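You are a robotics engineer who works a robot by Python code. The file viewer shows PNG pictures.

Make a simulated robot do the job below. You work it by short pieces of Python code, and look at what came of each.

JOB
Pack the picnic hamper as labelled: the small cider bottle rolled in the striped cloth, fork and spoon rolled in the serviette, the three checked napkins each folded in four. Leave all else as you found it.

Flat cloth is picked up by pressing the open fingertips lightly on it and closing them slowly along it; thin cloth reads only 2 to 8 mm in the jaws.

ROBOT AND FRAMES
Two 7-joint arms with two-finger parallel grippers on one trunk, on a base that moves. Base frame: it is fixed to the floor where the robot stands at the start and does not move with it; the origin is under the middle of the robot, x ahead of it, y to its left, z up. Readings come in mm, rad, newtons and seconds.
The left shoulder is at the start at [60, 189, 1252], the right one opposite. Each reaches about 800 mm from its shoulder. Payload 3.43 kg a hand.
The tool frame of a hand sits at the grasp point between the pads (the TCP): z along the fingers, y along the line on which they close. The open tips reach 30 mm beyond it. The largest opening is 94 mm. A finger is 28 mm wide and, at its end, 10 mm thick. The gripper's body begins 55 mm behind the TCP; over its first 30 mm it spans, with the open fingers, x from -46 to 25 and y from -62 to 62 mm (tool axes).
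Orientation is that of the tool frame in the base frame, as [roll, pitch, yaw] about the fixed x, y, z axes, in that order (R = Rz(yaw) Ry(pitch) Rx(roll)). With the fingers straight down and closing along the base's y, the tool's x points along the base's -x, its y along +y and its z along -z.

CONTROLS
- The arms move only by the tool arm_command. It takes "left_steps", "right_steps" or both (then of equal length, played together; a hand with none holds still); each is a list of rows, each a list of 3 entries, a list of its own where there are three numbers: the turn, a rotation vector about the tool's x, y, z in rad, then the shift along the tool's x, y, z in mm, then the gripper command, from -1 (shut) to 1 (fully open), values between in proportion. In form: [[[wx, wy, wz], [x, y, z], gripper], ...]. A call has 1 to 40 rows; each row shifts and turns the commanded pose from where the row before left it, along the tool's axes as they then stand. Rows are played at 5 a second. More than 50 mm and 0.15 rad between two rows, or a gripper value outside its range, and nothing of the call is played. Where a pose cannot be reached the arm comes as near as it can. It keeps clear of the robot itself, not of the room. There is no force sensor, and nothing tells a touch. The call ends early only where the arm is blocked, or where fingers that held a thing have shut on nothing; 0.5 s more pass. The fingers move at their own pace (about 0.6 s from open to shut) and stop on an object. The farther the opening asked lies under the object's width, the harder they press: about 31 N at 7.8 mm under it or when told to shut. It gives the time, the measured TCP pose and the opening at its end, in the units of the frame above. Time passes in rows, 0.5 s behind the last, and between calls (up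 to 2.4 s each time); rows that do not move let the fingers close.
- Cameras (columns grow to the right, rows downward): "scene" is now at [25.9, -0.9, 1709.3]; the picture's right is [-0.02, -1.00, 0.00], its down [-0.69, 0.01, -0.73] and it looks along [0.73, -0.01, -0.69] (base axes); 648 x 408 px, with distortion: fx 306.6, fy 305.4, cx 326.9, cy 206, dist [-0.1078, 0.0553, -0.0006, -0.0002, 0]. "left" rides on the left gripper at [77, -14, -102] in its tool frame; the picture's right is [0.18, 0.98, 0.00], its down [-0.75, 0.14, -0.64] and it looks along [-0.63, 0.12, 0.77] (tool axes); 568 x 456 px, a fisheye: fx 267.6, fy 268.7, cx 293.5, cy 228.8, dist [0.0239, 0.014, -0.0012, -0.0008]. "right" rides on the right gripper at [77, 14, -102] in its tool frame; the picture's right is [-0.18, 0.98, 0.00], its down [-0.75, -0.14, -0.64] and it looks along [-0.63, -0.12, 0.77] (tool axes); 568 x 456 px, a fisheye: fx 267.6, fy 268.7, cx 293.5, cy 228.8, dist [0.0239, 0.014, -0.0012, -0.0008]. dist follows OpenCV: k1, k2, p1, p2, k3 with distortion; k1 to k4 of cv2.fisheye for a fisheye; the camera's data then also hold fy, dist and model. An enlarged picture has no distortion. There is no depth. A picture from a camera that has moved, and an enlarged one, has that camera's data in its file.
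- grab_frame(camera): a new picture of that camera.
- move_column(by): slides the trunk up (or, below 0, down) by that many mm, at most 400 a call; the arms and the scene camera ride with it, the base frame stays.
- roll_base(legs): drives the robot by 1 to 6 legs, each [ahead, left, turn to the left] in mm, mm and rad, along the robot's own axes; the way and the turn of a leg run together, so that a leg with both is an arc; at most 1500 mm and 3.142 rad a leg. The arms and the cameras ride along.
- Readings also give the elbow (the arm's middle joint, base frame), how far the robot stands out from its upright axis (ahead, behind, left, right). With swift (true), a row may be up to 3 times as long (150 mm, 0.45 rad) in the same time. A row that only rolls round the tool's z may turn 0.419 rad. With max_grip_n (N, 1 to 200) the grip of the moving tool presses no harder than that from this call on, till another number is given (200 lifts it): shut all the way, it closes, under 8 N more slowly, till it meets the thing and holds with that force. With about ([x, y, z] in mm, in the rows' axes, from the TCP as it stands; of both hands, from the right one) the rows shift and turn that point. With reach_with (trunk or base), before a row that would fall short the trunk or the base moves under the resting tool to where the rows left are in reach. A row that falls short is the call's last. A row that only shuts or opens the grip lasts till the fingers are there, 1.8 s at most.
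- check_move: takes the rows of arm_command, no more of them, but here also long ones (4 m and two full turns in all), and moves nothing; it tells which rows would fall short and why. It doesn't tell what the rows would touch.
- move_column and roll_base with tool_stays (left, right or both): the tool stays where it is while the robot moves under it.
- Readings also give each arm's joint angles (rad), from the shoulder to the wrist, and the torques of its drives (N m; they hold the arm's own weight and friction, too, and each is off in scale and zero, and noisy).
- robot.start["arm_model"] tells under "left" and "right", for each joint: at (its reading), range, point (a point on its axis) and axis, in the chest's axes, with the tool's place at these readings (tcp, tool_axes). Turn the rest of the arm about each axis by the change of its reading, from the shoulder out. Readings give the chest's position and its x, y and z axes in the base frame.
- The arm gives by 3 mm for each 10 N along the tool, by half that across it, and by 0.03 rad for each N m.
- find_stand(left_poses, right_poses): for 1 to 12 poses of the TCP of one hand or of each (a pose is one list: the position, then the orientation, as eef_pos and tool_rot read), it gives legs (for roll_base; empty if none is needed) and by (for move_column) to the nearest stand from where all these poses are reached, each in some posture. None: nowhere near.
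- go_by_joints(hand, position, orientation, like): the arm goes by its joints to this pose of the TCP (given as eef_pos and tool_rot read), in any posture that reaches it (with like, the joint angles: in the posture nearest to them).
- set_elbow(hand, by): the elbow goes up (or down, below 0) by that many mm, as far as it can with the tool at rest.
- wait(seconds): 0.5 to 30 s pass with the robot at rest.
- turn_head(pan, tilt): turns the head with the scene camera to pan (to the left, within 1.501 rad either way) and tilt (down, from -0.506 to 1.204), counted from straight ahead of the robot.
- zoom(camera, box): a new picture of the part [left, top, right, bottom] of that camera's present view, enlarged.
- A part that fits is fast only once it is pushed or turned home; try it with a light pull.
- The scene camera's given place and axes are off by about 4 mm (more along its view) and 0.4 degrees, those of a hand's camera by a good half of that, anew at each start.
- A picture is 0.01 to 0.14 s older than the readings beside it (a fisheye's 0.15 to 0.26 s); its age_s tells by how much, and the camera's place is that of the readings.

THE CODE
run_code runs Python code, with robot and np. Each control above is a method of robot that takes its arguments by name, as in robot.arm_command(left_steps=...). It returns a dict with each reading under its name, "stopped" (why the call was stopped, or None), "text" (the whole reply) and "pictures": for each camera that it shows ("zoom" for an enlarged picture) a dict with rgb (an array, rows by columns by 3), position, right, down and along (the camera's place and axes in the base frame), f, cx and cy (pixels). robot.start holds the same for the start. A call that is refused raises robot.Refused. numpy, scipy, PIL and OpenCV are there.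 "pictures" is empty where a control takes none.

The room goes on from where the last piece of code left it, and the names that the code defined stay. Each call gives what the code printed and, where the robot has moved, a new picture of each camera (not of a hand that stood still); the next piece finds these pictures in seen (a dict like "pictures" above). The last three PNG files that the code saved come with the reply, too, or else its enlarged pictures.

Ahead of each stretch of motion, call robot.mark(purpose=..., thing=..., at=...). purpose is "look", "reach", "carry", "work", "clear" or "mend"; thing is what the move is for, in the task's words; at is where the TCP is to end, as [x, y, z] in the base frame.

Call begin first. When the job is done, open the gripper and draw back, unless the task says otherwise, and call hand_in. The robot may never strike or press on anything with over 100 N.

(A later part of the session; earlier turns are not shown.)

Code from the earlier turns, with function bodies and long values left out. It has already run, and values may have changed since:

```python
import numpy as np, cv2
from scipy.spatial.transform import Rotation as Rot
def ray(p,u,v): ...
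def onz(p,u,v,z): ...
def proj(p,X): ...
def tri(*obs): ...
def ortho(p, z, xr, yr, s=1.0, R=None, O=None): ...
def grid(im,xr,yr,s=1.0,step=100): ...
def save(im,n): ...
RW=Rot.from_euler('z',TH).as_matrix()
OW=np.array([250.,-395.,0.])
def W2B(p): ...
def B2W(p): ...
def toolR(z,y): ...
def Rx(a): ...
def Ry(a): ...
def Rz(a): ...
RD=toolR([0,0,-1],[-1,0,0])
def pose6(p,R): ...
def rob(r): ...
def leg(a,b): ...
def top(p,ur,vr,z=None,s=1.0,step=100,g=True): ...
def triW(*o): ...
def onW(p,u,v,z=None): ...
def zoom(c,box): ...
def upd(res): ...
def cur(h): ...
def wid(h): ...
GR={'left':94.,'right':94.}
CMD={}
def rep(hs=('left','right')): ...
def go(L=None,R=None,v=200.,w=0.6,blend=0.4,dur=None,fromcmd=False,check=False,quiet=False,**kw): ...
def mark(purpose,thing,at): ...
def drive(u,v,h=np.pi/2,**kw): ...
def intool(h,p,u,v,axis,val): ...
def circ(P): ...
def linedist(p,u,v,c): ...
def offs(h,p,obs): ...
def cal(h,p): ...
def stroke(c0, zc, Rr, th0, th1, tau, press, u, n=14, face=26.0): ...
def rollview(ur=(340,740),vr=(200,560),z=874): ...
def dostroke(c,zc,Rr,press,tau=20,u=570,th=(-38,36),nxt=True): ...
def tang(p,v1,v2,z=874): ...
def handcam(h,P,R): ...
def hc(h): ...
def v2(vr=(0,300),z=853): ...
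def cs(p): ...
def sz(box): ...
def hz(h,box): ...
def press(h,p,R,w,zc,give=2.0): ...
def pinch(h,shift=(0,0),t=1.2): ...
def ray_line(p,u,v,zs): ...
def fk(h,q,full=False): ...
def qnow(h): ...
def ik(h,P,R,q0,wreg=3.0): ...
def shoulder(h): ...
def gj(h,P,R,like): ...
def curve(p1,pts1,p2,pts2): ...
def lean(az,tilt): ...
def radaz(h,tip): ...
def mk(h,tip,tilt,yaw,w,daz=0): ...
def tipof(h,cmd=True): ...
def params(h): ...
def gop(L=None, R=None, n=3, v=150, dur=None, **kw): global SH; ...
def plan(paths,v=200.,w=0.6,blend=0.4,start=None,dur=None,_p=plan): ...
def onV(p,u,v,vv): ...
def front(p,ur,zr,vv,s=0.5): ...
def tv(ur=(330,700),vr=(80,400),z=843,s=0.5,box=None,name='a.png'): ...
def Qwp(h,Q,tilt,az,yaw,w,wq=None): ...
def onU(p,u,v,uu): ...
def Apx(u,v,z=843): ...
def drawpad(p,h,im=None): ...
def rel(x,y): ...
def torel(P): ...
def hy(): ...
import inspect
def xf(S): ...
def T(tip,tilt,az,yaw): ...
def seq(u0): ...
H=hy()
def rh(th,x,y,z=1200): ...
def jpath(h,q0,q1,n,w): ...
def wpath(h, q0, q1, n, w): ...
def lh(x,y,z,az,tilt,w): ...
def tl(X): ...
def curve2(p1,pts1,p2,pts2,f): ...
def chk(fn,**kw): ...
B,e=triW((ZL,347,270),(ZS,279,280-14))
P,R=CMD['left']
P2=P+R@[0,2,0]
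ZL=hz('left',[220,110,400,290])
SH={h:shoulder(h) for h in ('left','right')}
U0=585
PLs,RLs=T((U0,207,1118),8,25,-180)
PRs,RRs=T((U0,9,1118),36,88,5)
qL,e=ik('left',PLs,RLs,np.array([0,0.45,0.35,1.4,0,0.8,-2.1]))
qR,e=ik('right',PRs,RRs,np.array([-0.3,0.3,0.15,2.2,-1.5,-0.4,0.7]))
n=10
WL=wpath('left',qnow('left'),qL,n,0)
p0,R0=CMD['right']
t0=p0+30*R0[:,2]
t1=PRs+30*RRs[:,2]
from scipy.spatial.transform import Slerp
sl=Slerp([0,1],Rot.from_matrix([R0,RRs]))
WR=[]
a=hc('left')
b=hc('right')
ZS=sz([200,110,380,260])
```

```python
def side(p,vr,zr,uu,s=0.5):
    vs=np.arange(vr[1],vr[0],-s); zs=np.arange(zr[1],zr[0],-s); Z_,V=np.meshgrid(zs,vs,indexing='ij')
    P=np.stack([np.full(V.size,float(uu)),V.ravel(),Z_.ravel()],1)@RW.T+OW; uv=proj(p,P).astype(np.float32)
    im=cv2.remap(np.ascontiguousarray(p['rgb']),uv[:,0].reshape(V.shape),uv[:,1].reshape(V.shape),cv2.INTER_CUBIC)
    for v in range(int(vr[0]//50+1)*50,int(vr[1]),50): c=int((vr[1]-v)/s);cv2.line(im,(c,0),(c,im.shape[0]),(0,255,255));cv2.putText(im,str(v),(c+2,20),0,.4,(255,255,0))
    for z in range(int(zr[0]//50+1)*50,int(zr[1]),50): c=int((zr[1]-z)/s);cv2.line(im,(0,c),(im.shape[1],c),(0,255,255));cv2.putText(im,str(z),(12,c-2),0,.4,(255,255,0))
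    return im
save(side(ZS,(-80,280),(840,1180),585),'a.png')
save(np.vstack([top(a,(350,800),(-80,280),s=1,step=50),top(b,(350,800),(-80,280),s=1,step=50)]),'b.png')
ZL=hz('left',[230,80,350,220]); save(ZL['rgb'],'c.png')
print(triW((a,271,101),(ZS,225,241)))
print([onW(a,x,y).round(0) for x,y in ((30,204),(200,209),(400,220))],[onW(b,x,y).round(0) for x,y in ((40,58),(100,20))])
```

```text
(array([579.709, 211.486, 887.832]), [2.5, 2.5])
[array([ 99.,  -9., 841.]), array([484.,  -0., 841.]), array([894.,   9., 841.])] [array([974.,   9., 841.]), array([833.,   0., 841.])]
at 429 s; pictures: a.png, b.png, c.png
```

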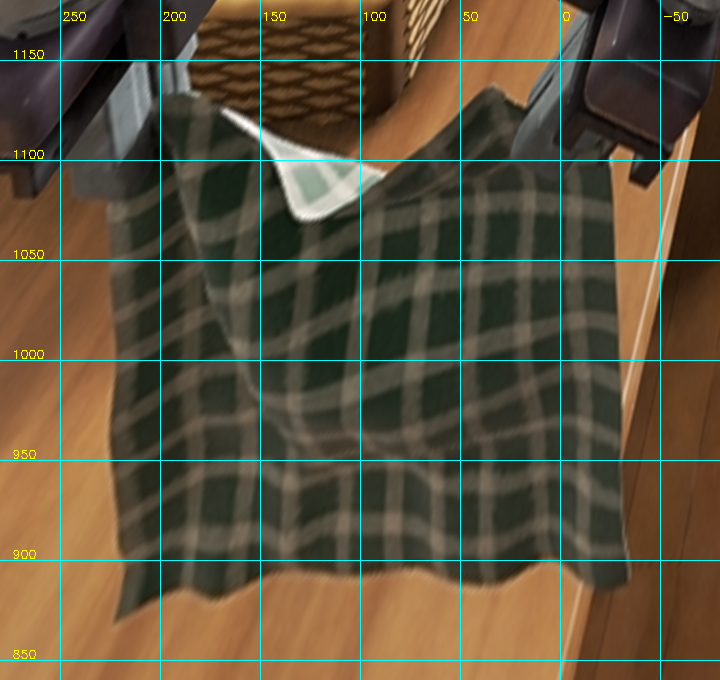

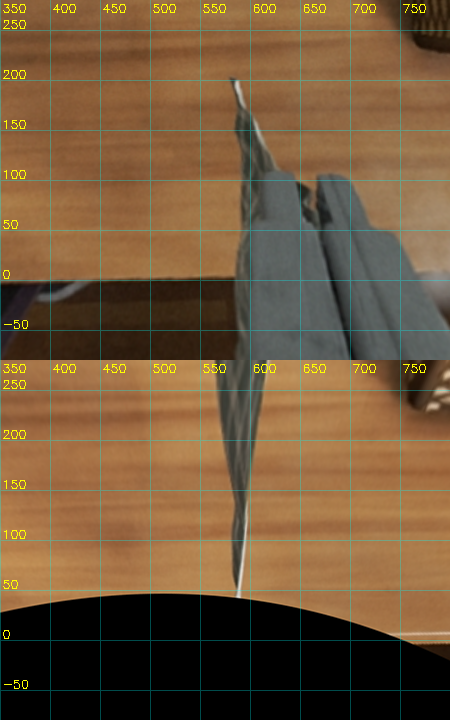

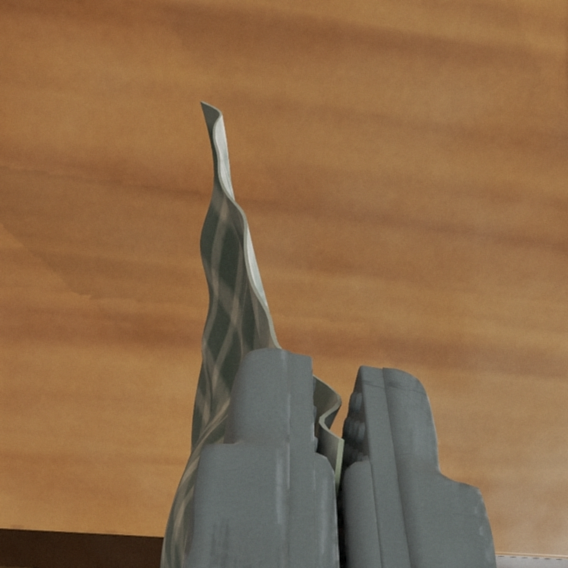

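```python
def TW(tip,tilt,az,yaw,w=0): return (*T(tip,tilt,az,yaw),w)
vl,vr=214,12
Ls=[TW((U0,vl,1085),7,25,-180),TW((U0-65,vl,1012),6,33,-180),TW((U0-132,vl,950),6,40,-180),TW((U0-175,vl,930),6,45,-180)]
Rs=[TW((U0,vr,1085),35,88,5),TW((U0-65,vr,1012),32,88,2),TW((U0-132,vr,950),28,88,0),TW((U0-175,vr,930),25,88,-5)]
if chk(go,L=Ls,R=Rs,v=110,fromcmd=True):
    mark('work','green napkin',Rs[-1][0])
    go(L=Ls,R=Rs,v=110,fromcmd=True)
    a=hc('left');b=hc('right')
    Z=tv((330,680),(-80,280),z=843,s=0.6)
    save(np.hstack([top(a,(330,680),(-80,280),z=843,s=0.6,step=50),top(b,(330,680),(-80,280),z=843,s=0.6,step=50)]),'b.png')
```

```text
15 rows; every row is in reach
left p=[407.6 212.2 959.7] z=[ 0.08  0.07 -0.99] y=[ 1.   -0.    0.08] w=5.5 q=[ 0.25  0.73  0.23  2.15 -0.05 -0.08 -2.31] err=[-0.2  0.4 -0.1] rerr=[-0.2 -0.1 -0.1]
right p=[410.    0.1 956.6] z=[ 0.01  0.42 -0.91] y=[-1.    0.08  0.02] w=2.0 q=[-0.91  0.65  0.49  2.13 -0.08 -0.57  0.03] err=[ 0.4  0.7 -0.6] rerr=[0.  0.1 0. ]
at 433 s; pictures: scene, right, left, a.png, b.png
```

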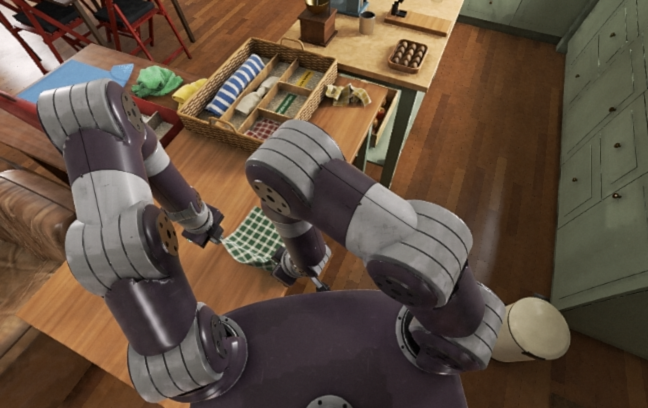

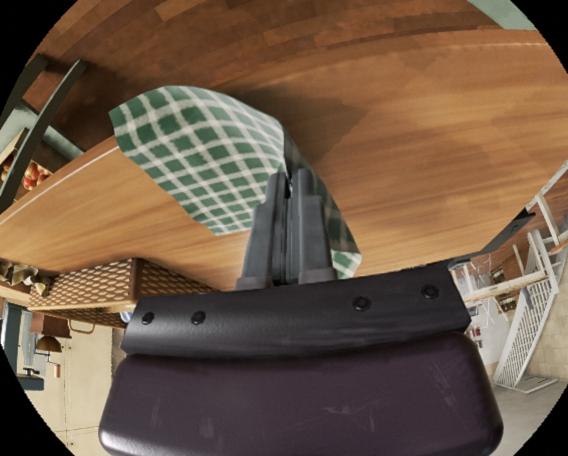

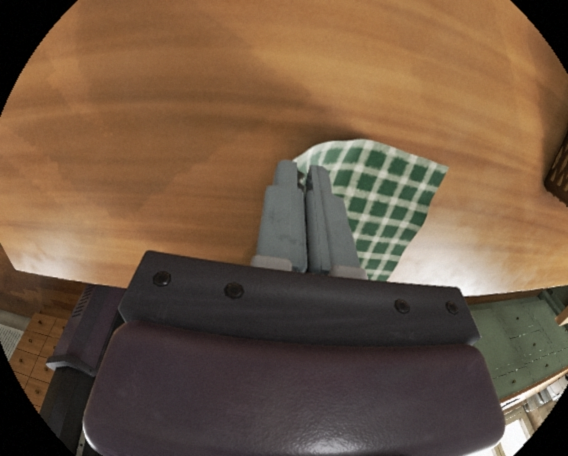

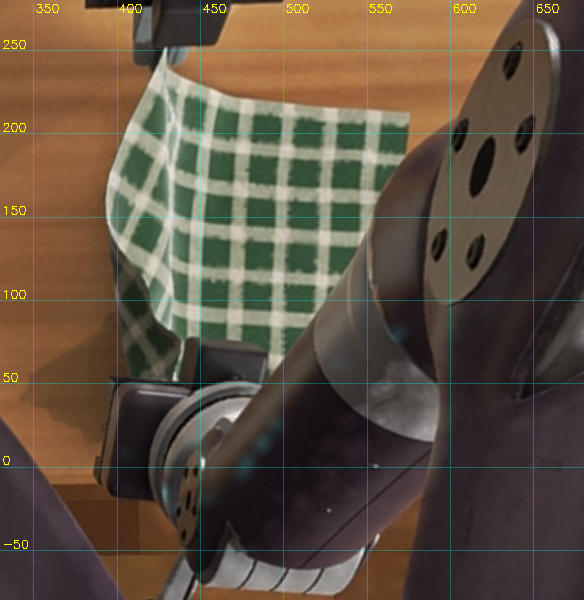

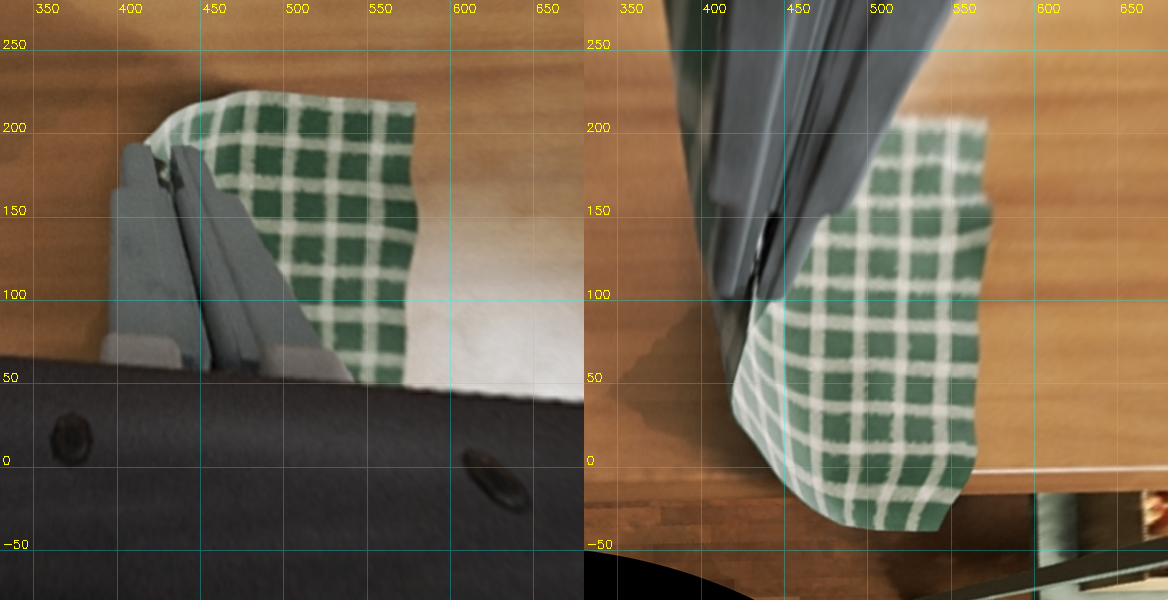

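```python
ZL=hz('left',[270,140,340,210]); ZR=hz('right',[250,140,330,220]); save(np.hstack([ZL['rgb'],ZR['rgb']]),'a.png')
ZL2=hz('left',[280,120,470,290]); ZR2=hz('right',[90,70,300,260]); save(np.hstack([ZL2['rgb'],ZR2['rgb']]),'b.png')
def intool(h,p,u,v,axis,val):
    o,d=ray(p,u,v); o=B2W(o); d=RW.T@d; P,R=cur(h); o=R.T@(o-P); d=R.T@d; return (o+d*(val-o[axis])/d[axis]).round(1)
```

```text
at 433 s; pictures: a.png, b.png
```

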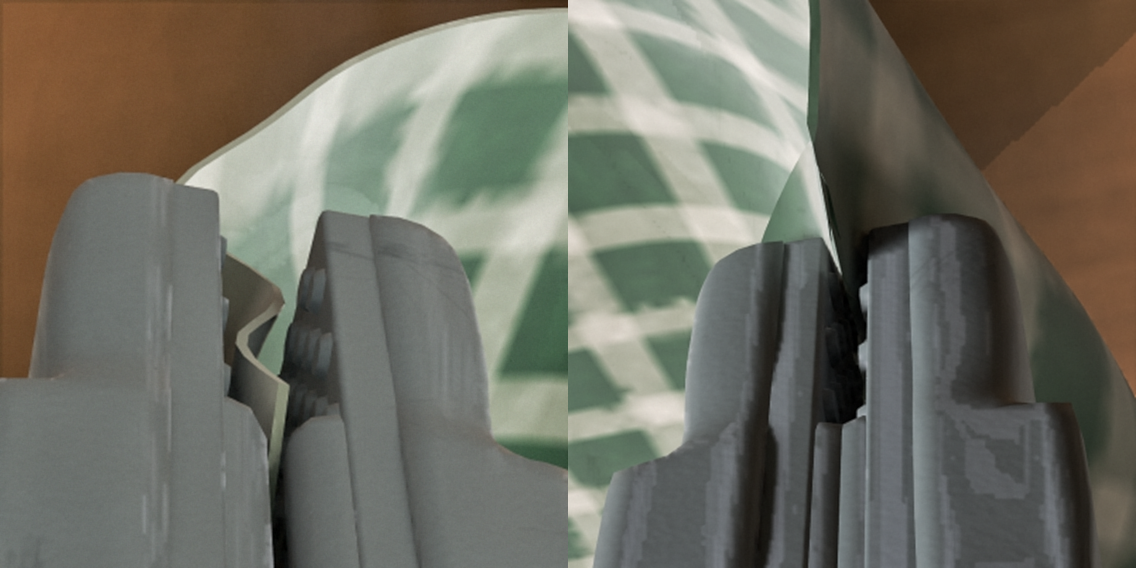

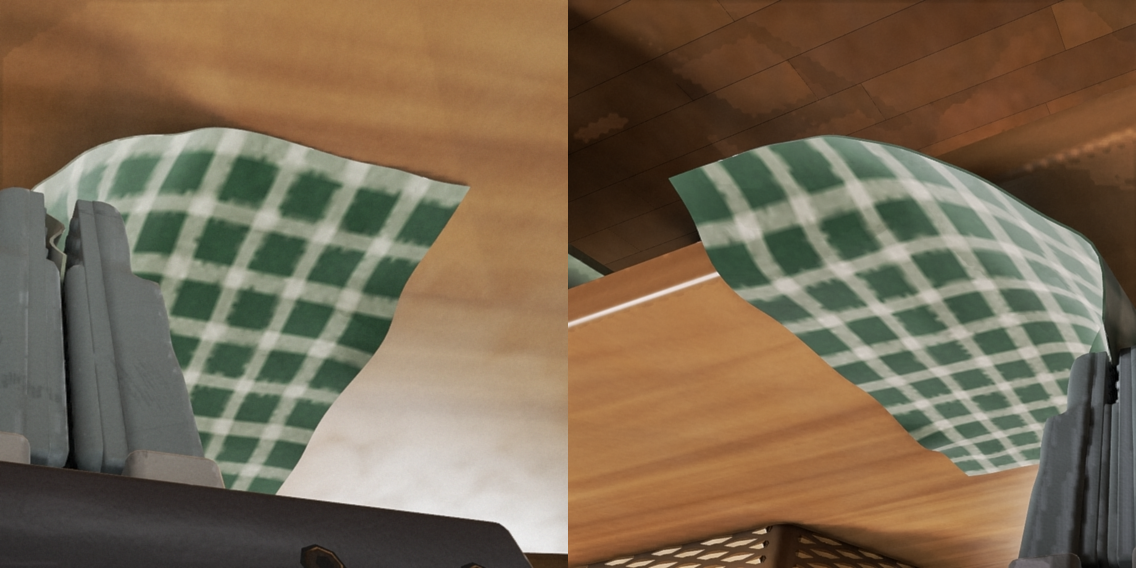

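```python
Ls=[TW((445,212,940),6,40,-180),TW((500,208,922),6,35,-181),TW((540,204,880),6,30,-183),TW((555,202,856),6,28,-183)]
Rs=[TW((435,8,935),20,88,-15),TW((485,2,917),14,80,-30),TW((522,-3,877),9,70,-43),TW((537,-5,853),6,60,-48)]
if chk(go,L=Ls,R=Rs,v=[90,90,80,50],fromcmd=True):
    mark('work','green napkin',Rs[-1][0])
    go(L=Ls,R=Rs,v=[90,90,80,50],fromcmd=True)
    a=hc('left');b=hc('right')
    Z=tv((380,650),(-80,280),z=845,s=0.6)
    save(np.hstack([top(a,(380,650),(-80,280),z=845,s=0.6,step=50),top(b,(380,650),(-80,280),z=845,s=0.6,step=50)]),'b.png')
```

```text
14 rows; every row is in reach
left p=[552.9 199.7 885.5] z=[ 0.09  0.04 -0.99] y=[ 0.99 -0.06  0.09] w=5.7 q=[-0.01  1.16  0.02  1.71  0.06  0.14 -2.21] err=[ 0.6 -0.8 -0.3] rerr=[-0.3 -0.  -0.3]
right p=[536.   -8.2 881.9] z=[ 0.05  0.09 -0.99] y=[-0.67  0.74  0.03] w=2.0 q=[-0.58  0.98  0.31  1.79  0.14 -0.04  0.24] err=[ 0.6 -0.5 -0.9] rerr=[-0.   0.2  0.1]
at 436 s; pictures: scene, right, left, a.png, b.png
```

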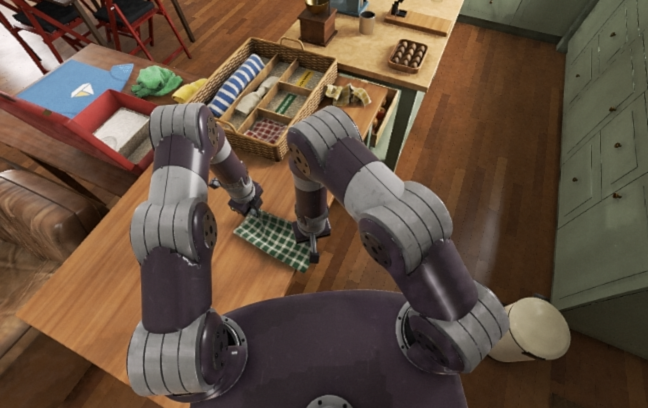

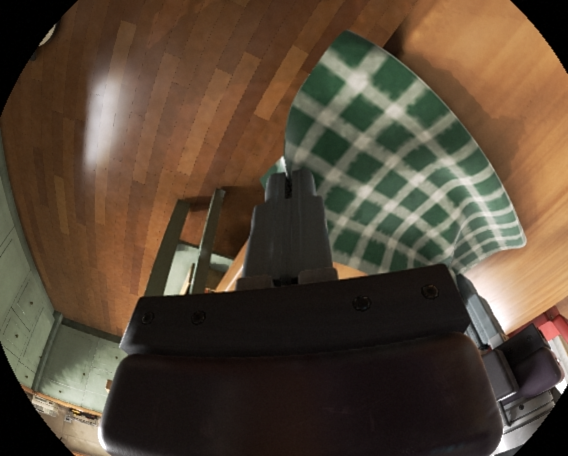

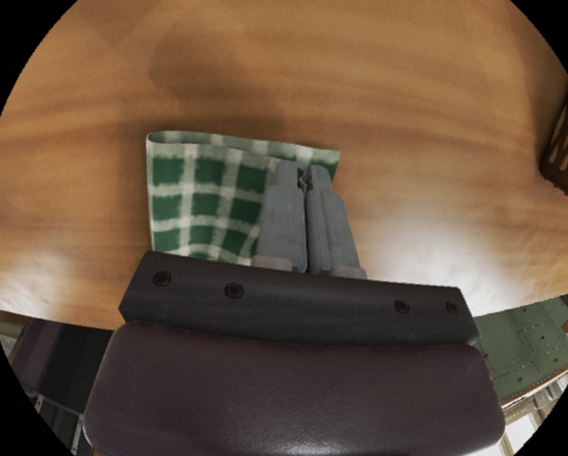

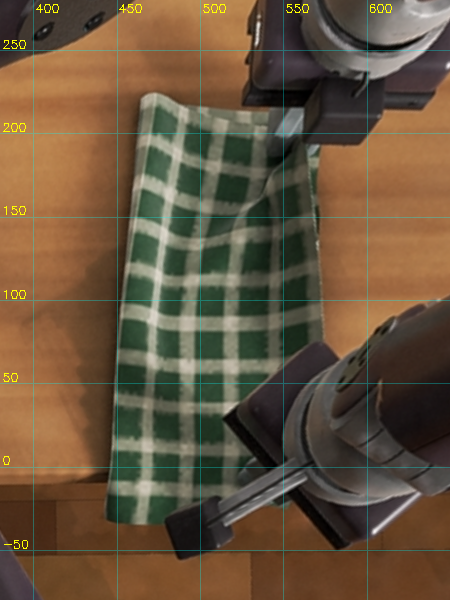

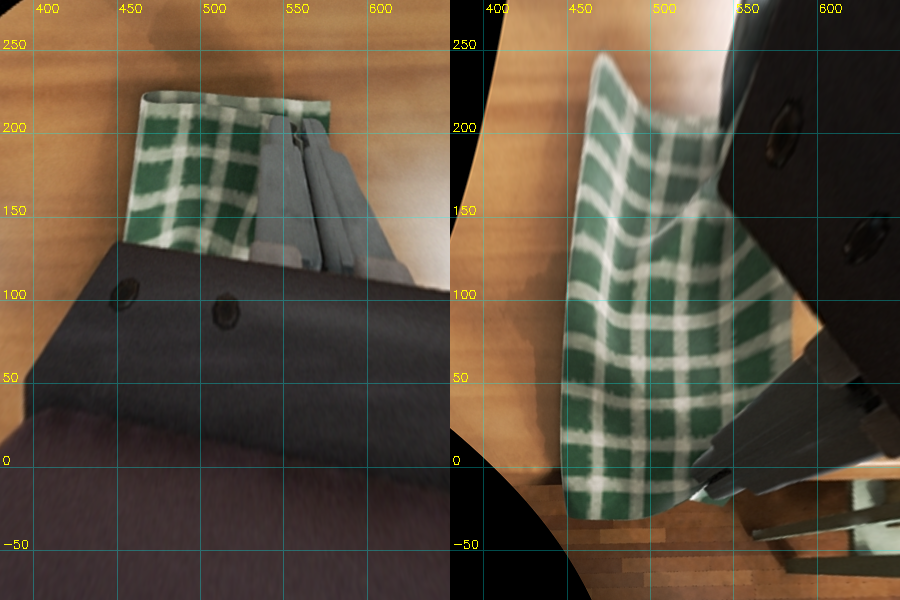

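```python
dR=np.array([0.66,-0.75,0])
tR=np.array([537,-5,853.]); 
Ls=[TW((556,205,852),6,28,-183,0),TW((557,207,850),6,28,-183,0),TW((566,207,849),6,28,-183,20),TW((580,207,849),6,28,-183,24),TW((585,207,900),6,28,-183,30)]
Rs=[TW(tR+[0,0,-4],6,60,-48,0),TW(tR+15*dR+[0,0,-6],6,60,-48,32),TW(tR+22*dR+[0,0,-5],6,60,-48,36),TW(tR+26*dR+[0,0,5],6,60,-48,36),TW(tR+30*dR+[0,0,55],8,60,-44,40)]
d=[0.4,0.8,0.6,0.4,0.6]
if chk(go,L=Ls,R=Rs,dur=d,fromcmd=True):
    mark('clear','green napkin',Rs[-1][0])
    go(L=Ls,R=Rs,dur=d,blend=0.2,fromcmd=True)
    a=hc('left');b=hc('right')
    Z=tv((380,650),(-80,280),z=845,s=0.6)
    save(np.hstack([top(a,(380,650),(-80,280),z=845,s=0.6,step=50),top(b,(380,650),(-80,280),z=845,s=0.6,step=50)]),'b.png')
```

```text
16 rows; every row is in reach
left p=[583.2 204.2 930.5] z=[ 0.09  0.05 -0.99] y=[ 0.99 -0.06  0.09] w=29.0 q=[-0.04  1.1  -0.02  1.67  0.    0.29 -2.13] err=[ 1.  -1.3  0.7] rerr=[ 0.  -0.  -0.3]
right p=[555.1 -30.8 936.7] z=[ 0.07  0.12 -0.99] y=[-0.72  0.69  0.03] w=38.9 q=[-0.51  0.77  0.34  1.94 -0.   -0.05  0.24] err=[ 0.4  0.3 -1. ] rerr=[ 0.  -0.   0.2]
at 440 s; pictures: scene, right, left, a.png, b.png
```

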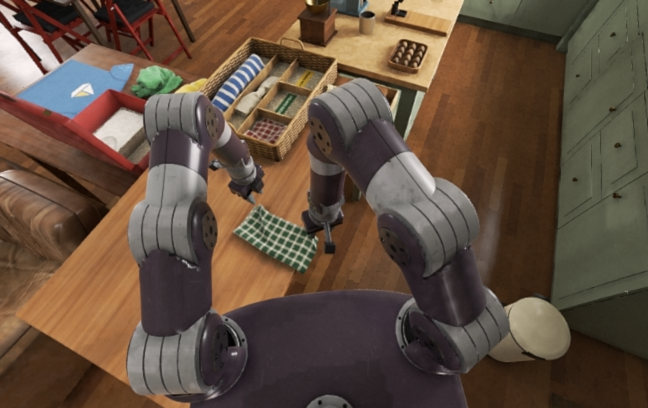

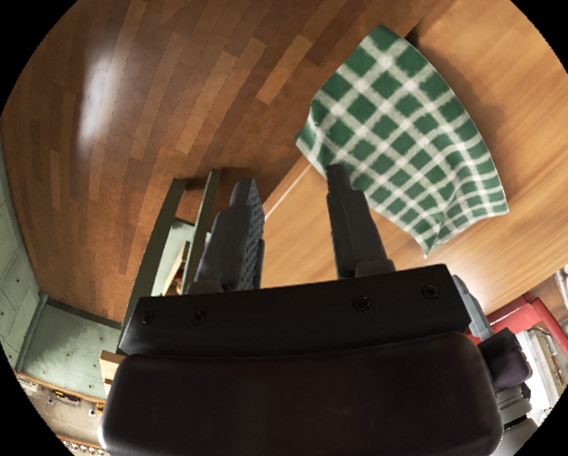

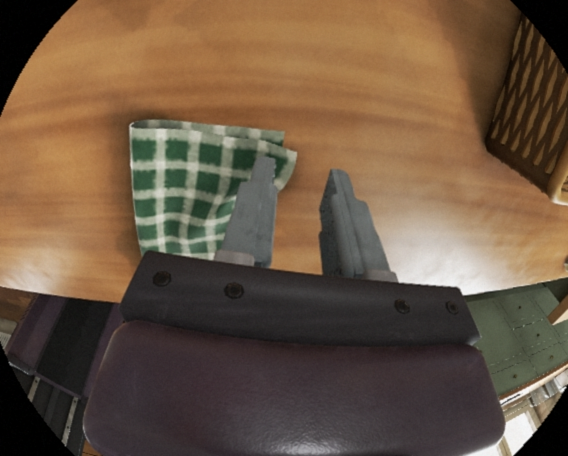

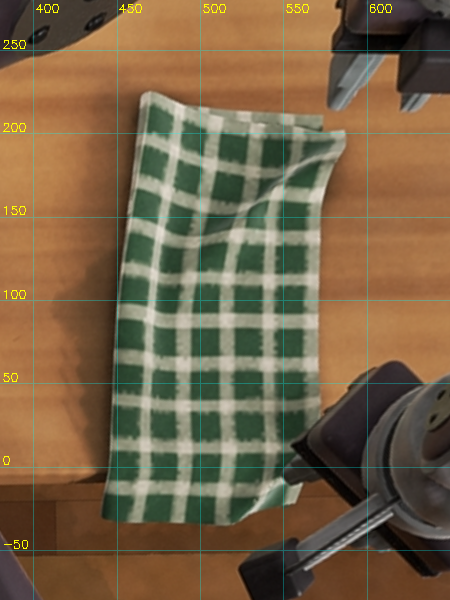

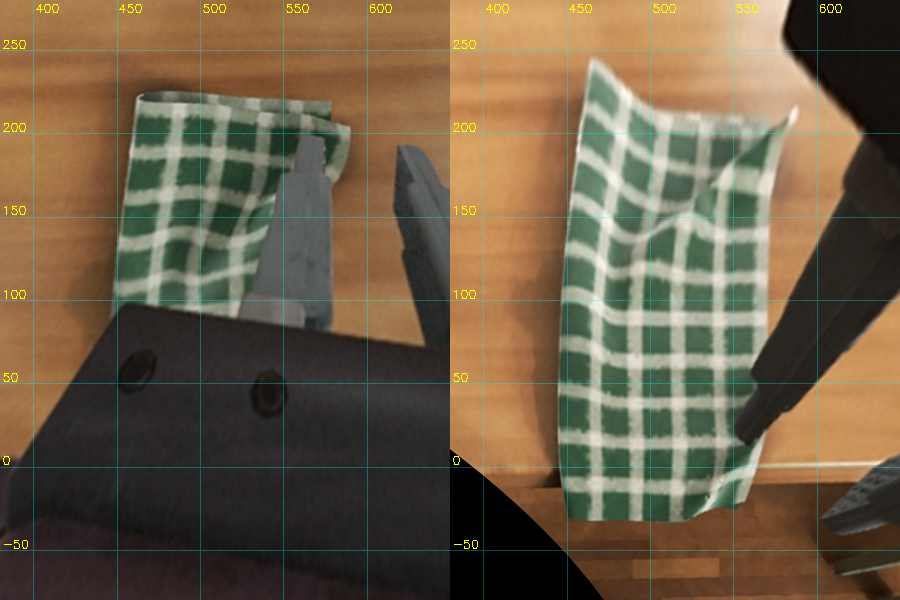

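```python
ZR=hz('right',[280,10,440,190]); save(ZR['rgb'],'a.png')
ZS=sz([265,215,335,285]); save(ZS['rgb'],'b.png')
ZL=hz('left',[115,100,315,270]); save(ZL['rgb'],'c.png')
```

```text
at 440 s; pictures: a.png, b.png, c.png
```

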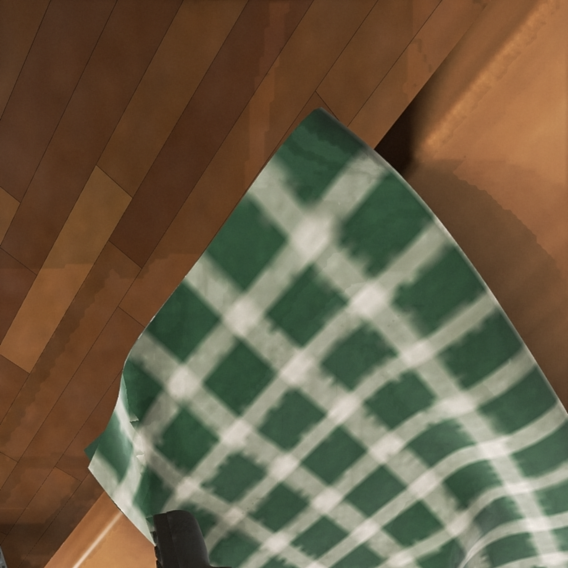

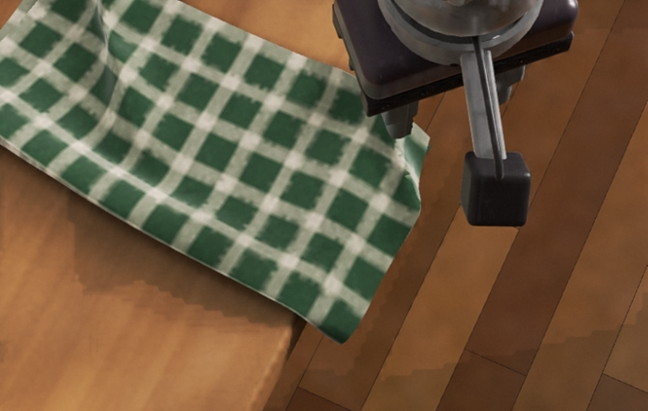

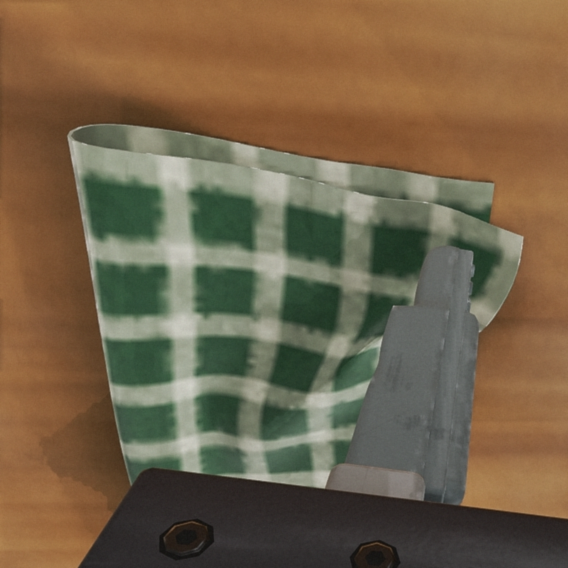

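```python
for a_,b_ in (((318,108),(343,343)),((255,185),(366,308)),((190,270),(393,262)),((130,355),(420,212)),((88,465),(429,140))):
    print(triW((ZR,*a_),(ZS,*b_))[0].round(0),triW((ZR,*a_),(ZS,*b_))[1],triW((ZR,*a_),(ZS,b_[0],b_[1]-12))[0].round(0),triW((ZR,*a_),(ZS,b_[0],b_[1]-12))[1])
SH={h:shoulder(h) for h in ('left','right')}
def QW(Q,tilt,az,yaw,w,wq=None):
    R=lean(az,tilt)@Rz(yaw)@RD; n=R[:,1]*np.sign(R[2,1]); tip=np.array(Q,float)+n*(w if wq is None else wq)/2
    return (tip-30*R[:,2],R,w)
Rs=[TW((535,-50,895),25,72,-65,46),QW((505,-60,830),50,82,-88,50),QW((501,-52,806),68,86,-94,50)]
Ls=[TW((560,200,960),22,30,-150,40),TW((530,190,1020),42,28,-110,50),TW(np.r_[rel(-185,455),1075],62,H+85,H-5,54)]
nxt=[QW((503,-10,808),68,86,-94,50),QW((503,-9,838),68,86,-94,50)]
chk(go,L=Ls,R=Rs,v=150,fromcmd=True); chk(go,R=Rs+nxt,v=150,fromcmd=True)
```

```text
[447. -25. 825.] [1.9, 1.9] [449. -26. 835.] [0.2, 0.2]
[467. -27. 827.] [2.1, 2.1] [469. -29. 839.] [0.1, 0.1]
[492. -31. 837.] [1.9, 1.9] [492. -33. 851.] [0.4, 0.4]
[516. -36. 854.] [1.6, 1.6] [515. -37. 866.] [1.2, 1.2]
[552. -24. 854.] [0.2, 0.2] [563. -17. 835.] [2.4, 2.4]
22 rows; left hand would fall short: row 11, 12, 13, 14, 15, 16, 17, 18, 19, 20, 21 (row 11: joint 2, 3, 7 at its end (1 is at the shoulder); short by 6.0 mm and 0.07 rad; another posture of the arm reaches the last pose; with reach_with the robot looks for a place from which the rows are in reach)
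17 rows; every row is in reach
at 440 s; pictures: scene
```

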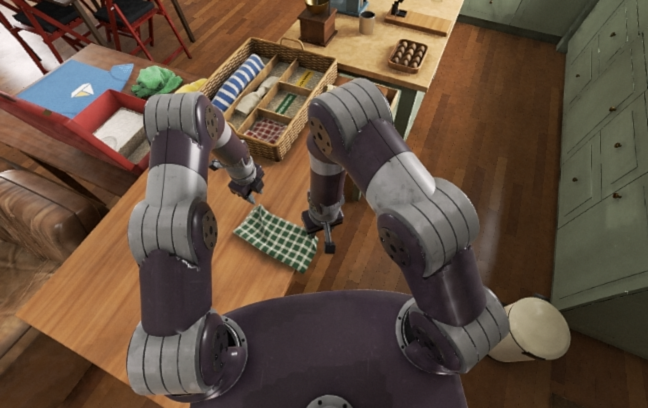

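```python
PLs,RLs=T(np.r_[rel(-185,455),1075],66,H+85,H-5)
qL,e=ik('left',PLs,RLs,np.array([-0.1,0.4,0.5,1.9,0,-0.7,0])); print(qL.round(2),e)
WL=wpath('left',qnow('left'),qL,6,54)
def sub(h,wps,n):
    out=[]; p0,R0=CMD[h]; w0=GR[h]
    for p1,R1,w1 in wps:
        sl=Slerp([0,1],Rot.from_matrix([R0,R1])); t0=p0+30*R0[:,2]; t1=p1+30*R1[:,2]
        for f in np.arange(1,n+1)/n:
            R_=sl(f).as_matrix(); out.append((t0+(t1-t0)*f-30*R_[:,2],R_,w0+(w1-w0)*f))
        p0,R0,w0=p1,R1,w1
    return out
WR=sub('right',Rs,2)
for a_ in WL: z=a_[1][:,2]; print((a_[0]+30*z).round(0),round(np.degrees(np.arccos(-z[2]))),round(np.degrees(np.arctan2(z[1],z[0]))),(a_[0]+a_[1]@[77,-14,-102]).round(0))
for a_ in WR: print('R', [(a_[0]+a_[1]@[0,s*(a_[2]/2+5),30]).round(0) for s in (1,-1)])
if chk(go,L=WL,R=WR,v=150,fromcmd=True):
    mark('reach','green napkin',WR[-1][0])
    go(L=WL,R=WR,v=150,fromcmd=True)
    ZR=hz('right',[130,60,450,300]); save(ZR['rgb'],'a.png')
```

```text
[ 0.08  0.27  0.87  2.21 -0.16 -1.35 -0.04] 0.06785591544495237
[574. 203. 929.] 15 29 [ 510.  257. 1058.]
[564. 199. 958.] 25 28 [ 461.  230. 1068.]
[553. 195. 988.] 35 27 [ 423.  199. 1068.]
[ 543.  191. 1017.] 45 26 [ 399.  167. 1063.]
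[ 532.  187. 1046.] 55 26 [ 389.  135. 1057.]
[ 522.  183. 1075.] 66 26 [ 391.  105. 1058.]
R [array([530., -18., 906.]), array([562., -60., 897.])]
R [array([523., -26., 904.]), array([547., -74., 886.])]
R [array([511., -24., 888.]), array([527., -70., 856.])]
R [array([500., -24., 871.]), array([505., -63., 826.])]
R [array([501., -28., 865.]), array([503., -59., 813.])]
R [array([502., -31., 857.]), array([501., -54., 801.])]
22 rows; left hand would fall short: row 11, 12, 13, 14, 15, 16, 17, 18, 19 (row 11: joint 3, 7 at its end (1 is at the shoulder); short by 9.0 mm and 0.122 rad; another posture of the arm reaches the last pose; with reach_with the robot looks for a place from which the rows are in reach)
at 440 s; pictures: scene
```

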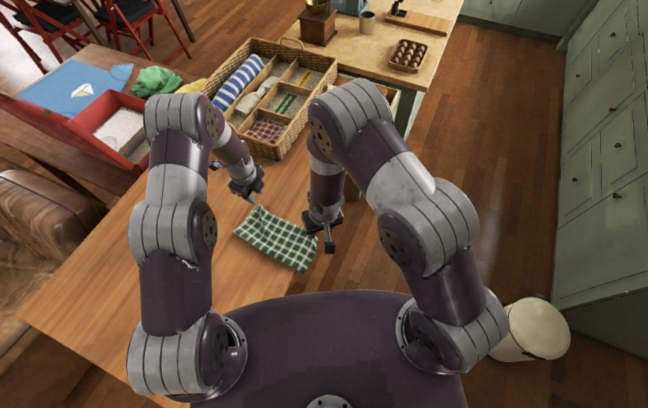

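```python
Rs=[TW((535,-62,900),25,72,-65,52),QW((505,-80,835),50,82,-88,66),QW((500,-68,810),68,86,-94,70)]
WR=sub('right',Rs,2)
WL=sub('left',[TW(np.r_[rel(-190,490),1070],16,H+90,-165,54)],6)
if chk(go,L=WL,R=WR,v=150,fromcmd=True):
    mark('reach','green napkin',WR[-1][0])
    go(L=WL,R=WR,v=150,fromcmd=True)
    ZR=hz('right',[130,60,450,300]); save(ZR['rgb'],'a.png')
```

```text
15 rows; every row is in reach
left p=[ 542.7  201.1 1099.6] z=[ 0.24  0.14 -0.96] y=[0.93 0.24 0.26] w=53.0 q=[ 0.    0.55 -0.03  2.07  0.02  0.27 -1.87] err=[ 0.3 -0.1  0.8] rerr=[-0.2 -0.  -0.1]
right p=[500.  -82.9 853.5] z=[ 0.06  0.92 -0.38] y=[0.03 0.38 0.93] w=68.4 q=[-0.    1.39  0.77  1.64 -0.87 -1.6   1.04] err=[ 1.  -0.2 -0.2] rerr=[-0.2  0.   0. ]
at 444 s; pictures: scene, right, left, a.png
```

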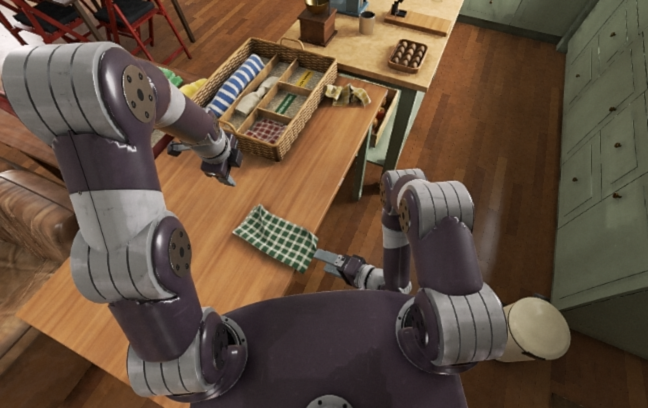

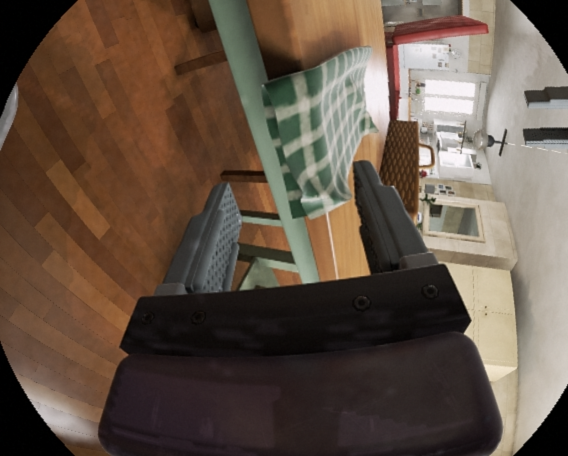

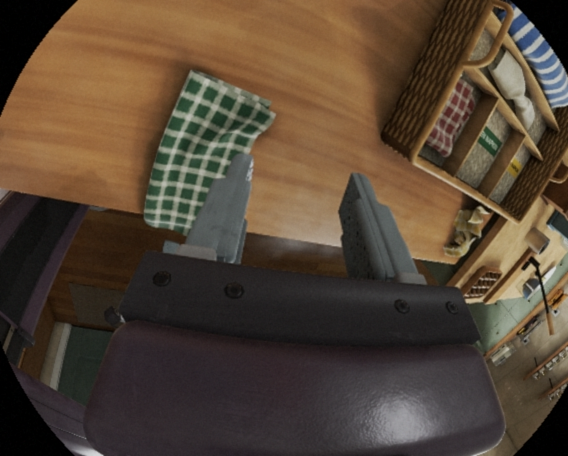

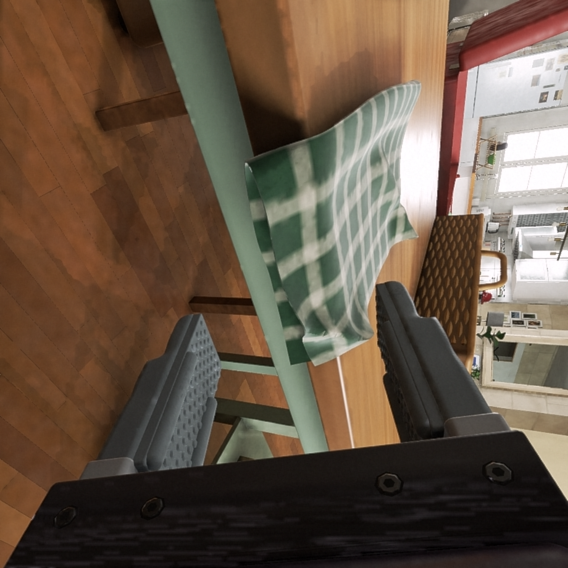

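```python
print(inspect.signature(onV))
for v in (-24,-30):
    print(v,[onV(ZR,x,y,v).round(0) for x,y in ((246,165),(250,215),(268,280),(290,365))],'top',[onV(ZR,x,y,v-3).round(0) for x,y in ((262,195),(275,260),(303,325))])
print('edge',[onV(ZR,x,y,-3).round(0) for x,y in ((277,5),(345,400),(215,5),(322,420))])
print('edge z',[onW(ZR,x,y,840).round(0) for x,y in ((277,5),(345,400))])
a=hc('left'); print([onW(a,x,y,835).round(0) for x,y in ((100,207),(270,236),(144,222),(178,232))])
```

```text
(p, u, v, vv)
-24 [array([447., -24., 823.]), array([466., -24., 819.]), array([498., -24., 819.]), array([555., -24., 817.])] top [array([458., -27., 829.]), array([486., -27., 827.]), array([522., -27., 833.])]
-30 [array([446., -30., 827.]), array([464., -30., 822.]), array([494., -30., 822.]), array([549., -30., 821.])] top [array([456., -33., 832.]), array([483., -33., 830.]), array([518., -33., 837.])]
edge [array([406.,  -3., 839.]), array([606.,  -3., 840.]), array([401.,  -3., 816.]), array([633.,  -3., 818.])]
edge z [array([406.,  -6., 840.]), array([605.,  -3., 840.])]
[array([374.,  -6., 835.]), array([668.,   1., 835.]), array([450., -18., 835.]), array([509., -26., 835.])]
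at 444 s; pictures: none, as the robot has not moved
```

```python
wp=[QW((501,-40,805),68,86,-94,70),QW((502,-10,805),68,86,-94,70),QW((502,-10,820),68,86,-94,66),QW((502,-11,836),68,86,-94,52)]
if chk(go,R=wp,v=[70,60,40,40],blend=0.2,fromcmd=True):
    mark('reach','green napkin',wp[-1][0])
    go(R=wp,v=[70,60,40,40],blend=0.2,fromcmd=True)
    ZR=hz('right',[180,80,400,260]); save(ZR['rgb'],'a.png')
```

```text
9 rows; every row is in reach
right p=[501.3 -29.3 869.9] z=[ 0.06  0.93 -0.37] y=[0.03 0.37 0.93] w=52.4 q=[-0.28  1.3   0.73  1.67 -0.63 -1.64  1.23] err=[ 0.6 -0.3 -1.4] rerr=[0.  0.3 0.1]
at 446 s; pictures: scene, right, a.png
```

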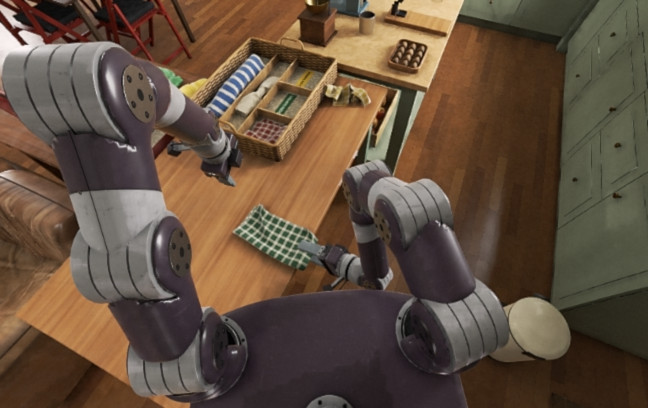

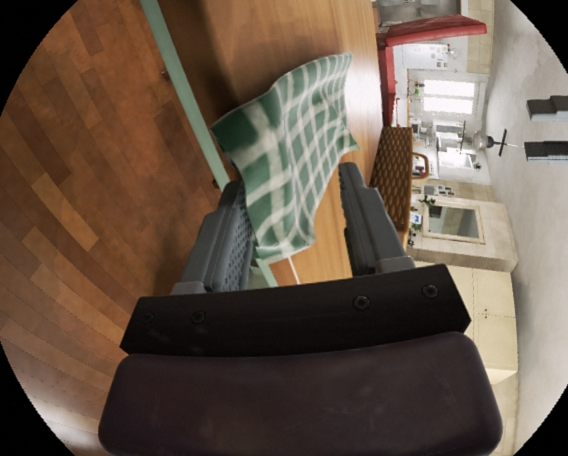

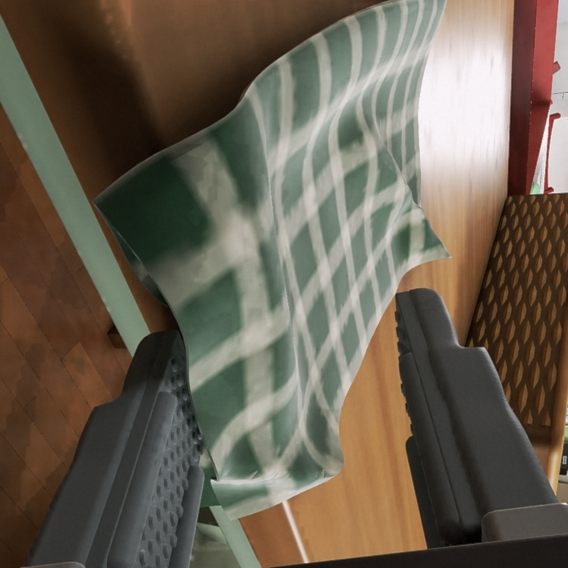

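```python
ZR=hz('right',[205,140,295,260]); save((np.clip(ZR['rgb']*1.6,0,255)).astype(np.uint8),'a.png')
ZS=sz([280,230,340,280]); save(ZS['rgb'],'b.png')
ZL=hz('left',[120,160,240,260]); save(ZL['rgb'],'c.png')
P,R=cur('right')
for x,z in ((10,30),(-10,30),(10,20),(-10,20),(10,10),(-10,10)): print(x,z,proj(ZR,[W2B(P+R@[x,-26,z])]).round(0))
```

```text
10 30 [[268. 222.]]
-10 30 [[312. 349.]]
10 20 [[256. 265.]]
-10 20 [[304. 394.]]
10 10 [[243. 313.]]
-10 10 [[294. 445.]]
at 446 s; pictures: a.png, b.png, c.png
```

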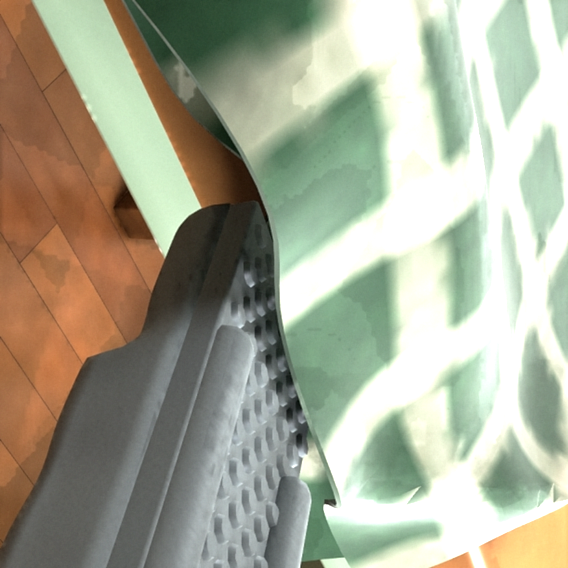

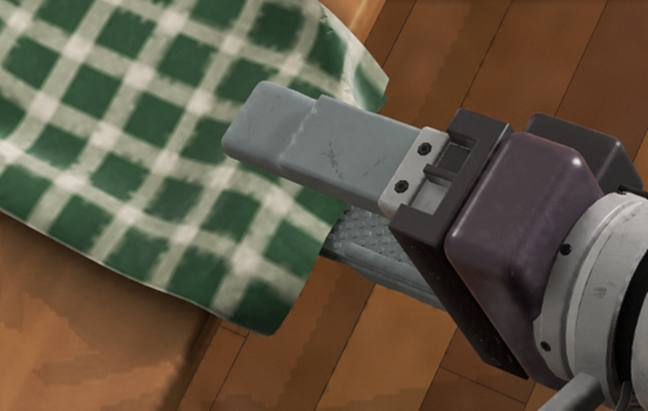

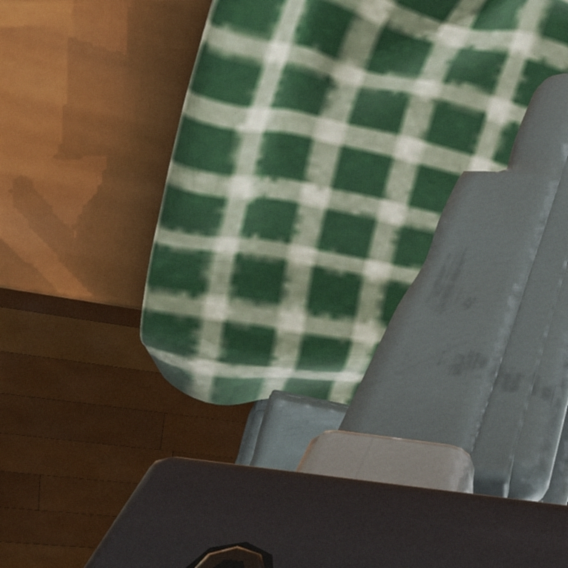

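```python
for nm,px in (('bot',(150,50)),('bot',(200,120)),('bot',(245,160)),('top',(200,90)),('top',(262,195)),('top',(278,290)),('top',(300,400))):
    print(nm,px,[tuple(onV(ZR,*px,v).round(0)[[0,2]]) for v in (-10,-15,-20,-25,-30)])
for x in (10,-10): print([(P+R@[x,-26,z]).round(0) for z in (30,20,10)])
hemS=[(272,335),(295,300),(320,250),(340,210)]
curve2(ZS,[(x,y-25) for x,y in hemS],ZR,[(130,-10),(200,90),(262,195),(278,290),(300,400),(335,490)],lambda X:X.round(0));
curve2(ZL,[(143,340),(180,390),(215,404),(262,400)],ZR,[(60,-110),(130,-10),(200,90),(262,195),(278,290),(300,400),(335,490)],lambda X:X.round(0));
```

```text
bot (150, 50) [(np.float64(469.0), np.float64(827.0)), (np.float64(466.0), np.float64(832.0)), (np.float64(464.0), np.float64(837.0)), (np.float64(461.0), np.float64(842.0)), (np.float64(458.0), np.float64(846.0))]
bot (200, 120) [(np.float64(478.0), np.float64(830.0)), (np.float64(475.0), np.float64(835.0)), (np.float64(472.0), np.float64(839.0)), (np.float64(469.0), np.float64(844.0)), (np.float64(466.0), np.float64(849.0))]
bot (245, 160) [(np.float64(484.0), np.float64(834.0)), (np.float64(480.0), np.float64(839.0)), (np.float64(477.0), np.float64(843.0)), (np.float64(474.0), np.float64(848.0)), (np.float64(470.0), np.float64(852.0))]
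top (200, 90) [(np.float64(474.0), np.float64(832.0)), (np.float64(471.0), np.float64(837.0)), (np.float64(468.0), np.float64(841.0)), (np.float64(465.0), np.float64(846.0)), (np.float64(463.0), np.float64(850.0))]
top (262, 195) [(np.float64(489.0), np.float64(835.0)), (np.float64(485.0), np.float64(839.0)), (np.float64(481.0), np.float64(844.0)), (np.float64(478.0), np.float64(848.0)), (np.float64(474.0), np.float64(852.0))]
top (278, 290) [(np.float64(504.0), np.float64(831.0)), (np.float64(500.0), np.float64(836.0)), (np.float64(495.0), np.float64(840.0)), (np.float64(491.0), np.float64(845.0)), (np.float64(487.0), np.float64(849.0))]
top (300, 400) [(np.float64(525.0), np.float64(827.0)), (np.float64(520.0), np.float64(831.0)), (np.float64(514.0), np.float64(836.0)), (np.float64(509.0), np.float64(841.0)), (np.float64(503.0), np.float64(846.0))]
[array([492., -11., 835.]), array([492., -20., 838.]), array([491., -29., 842.])]
[array([512., -12., 835.]), array([512., -21., 838.]), array([511., -30., 842.])]
(272, 310) [-40. 295. 841.] [458. -23. 841.] [0.0, 0.0]
(295, 275) [-31. 305. 848.] [471. -26. 848.] [0.1, 0.1]
(320, 225) [-21. 323. 844.] [492. -25. 844.] [0.1, 0.1]
(340, 185) [-12. 340. 840.] [510. -24. 840.] [0.1, 0.1]
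(143, 340) [-48. 288. 834.] [448. -19. 834.] [0.0, 0.0]
(180, 390) [-32. 297. 849.] [464. -29. 849.] [0.0, 0.0]
(215, 404) [-24. 307. 852.] [476. -30. 852.] [0.0, 0.0]
(262, 400) [-18. 321. 847.] [492. -29. 847.] [0.0, 0.0]
at 446 s; pictures: none, as the robot has not moved
```

```python
wp=[QW((502,-11,800),68,86,-94,70),QW((503,6,797),68,86,-94,70),QW((503,6,808),68,86,-94,70)]
if chk(go,R=wp,v=[70,50,40],blend=0.2,fromcmd=True):
    mark('reach','green napkin',wp[-1][0])
    go(R=wp,v=[70,50,40],blend=0.2,fromcmd=True)
    ZR=hz('right',[180,120,320,290]); save((np.clip(ZR['rgb']*1.6,0,255)).astype(np.uint8),'a.png')
    ZS=sz([280,230,340,280]); save(ZS['rgb'],'b.png')
```

```text
7 rows; every row is in reach
right p=[502.   -8.3 850. ] z=[ 0.06  0.93 -0.37] y=[0.02 0.37 0.93] w=69.3 q=[-0.35  1.37  0.69  1.58 -0.56 -1.61  1.29] err=[ 0.1  0.4 -1.7] rerr=[ 0.1 -0.1  0.1]
at 448 s; pictures: scene, right, a.png, b.png
```

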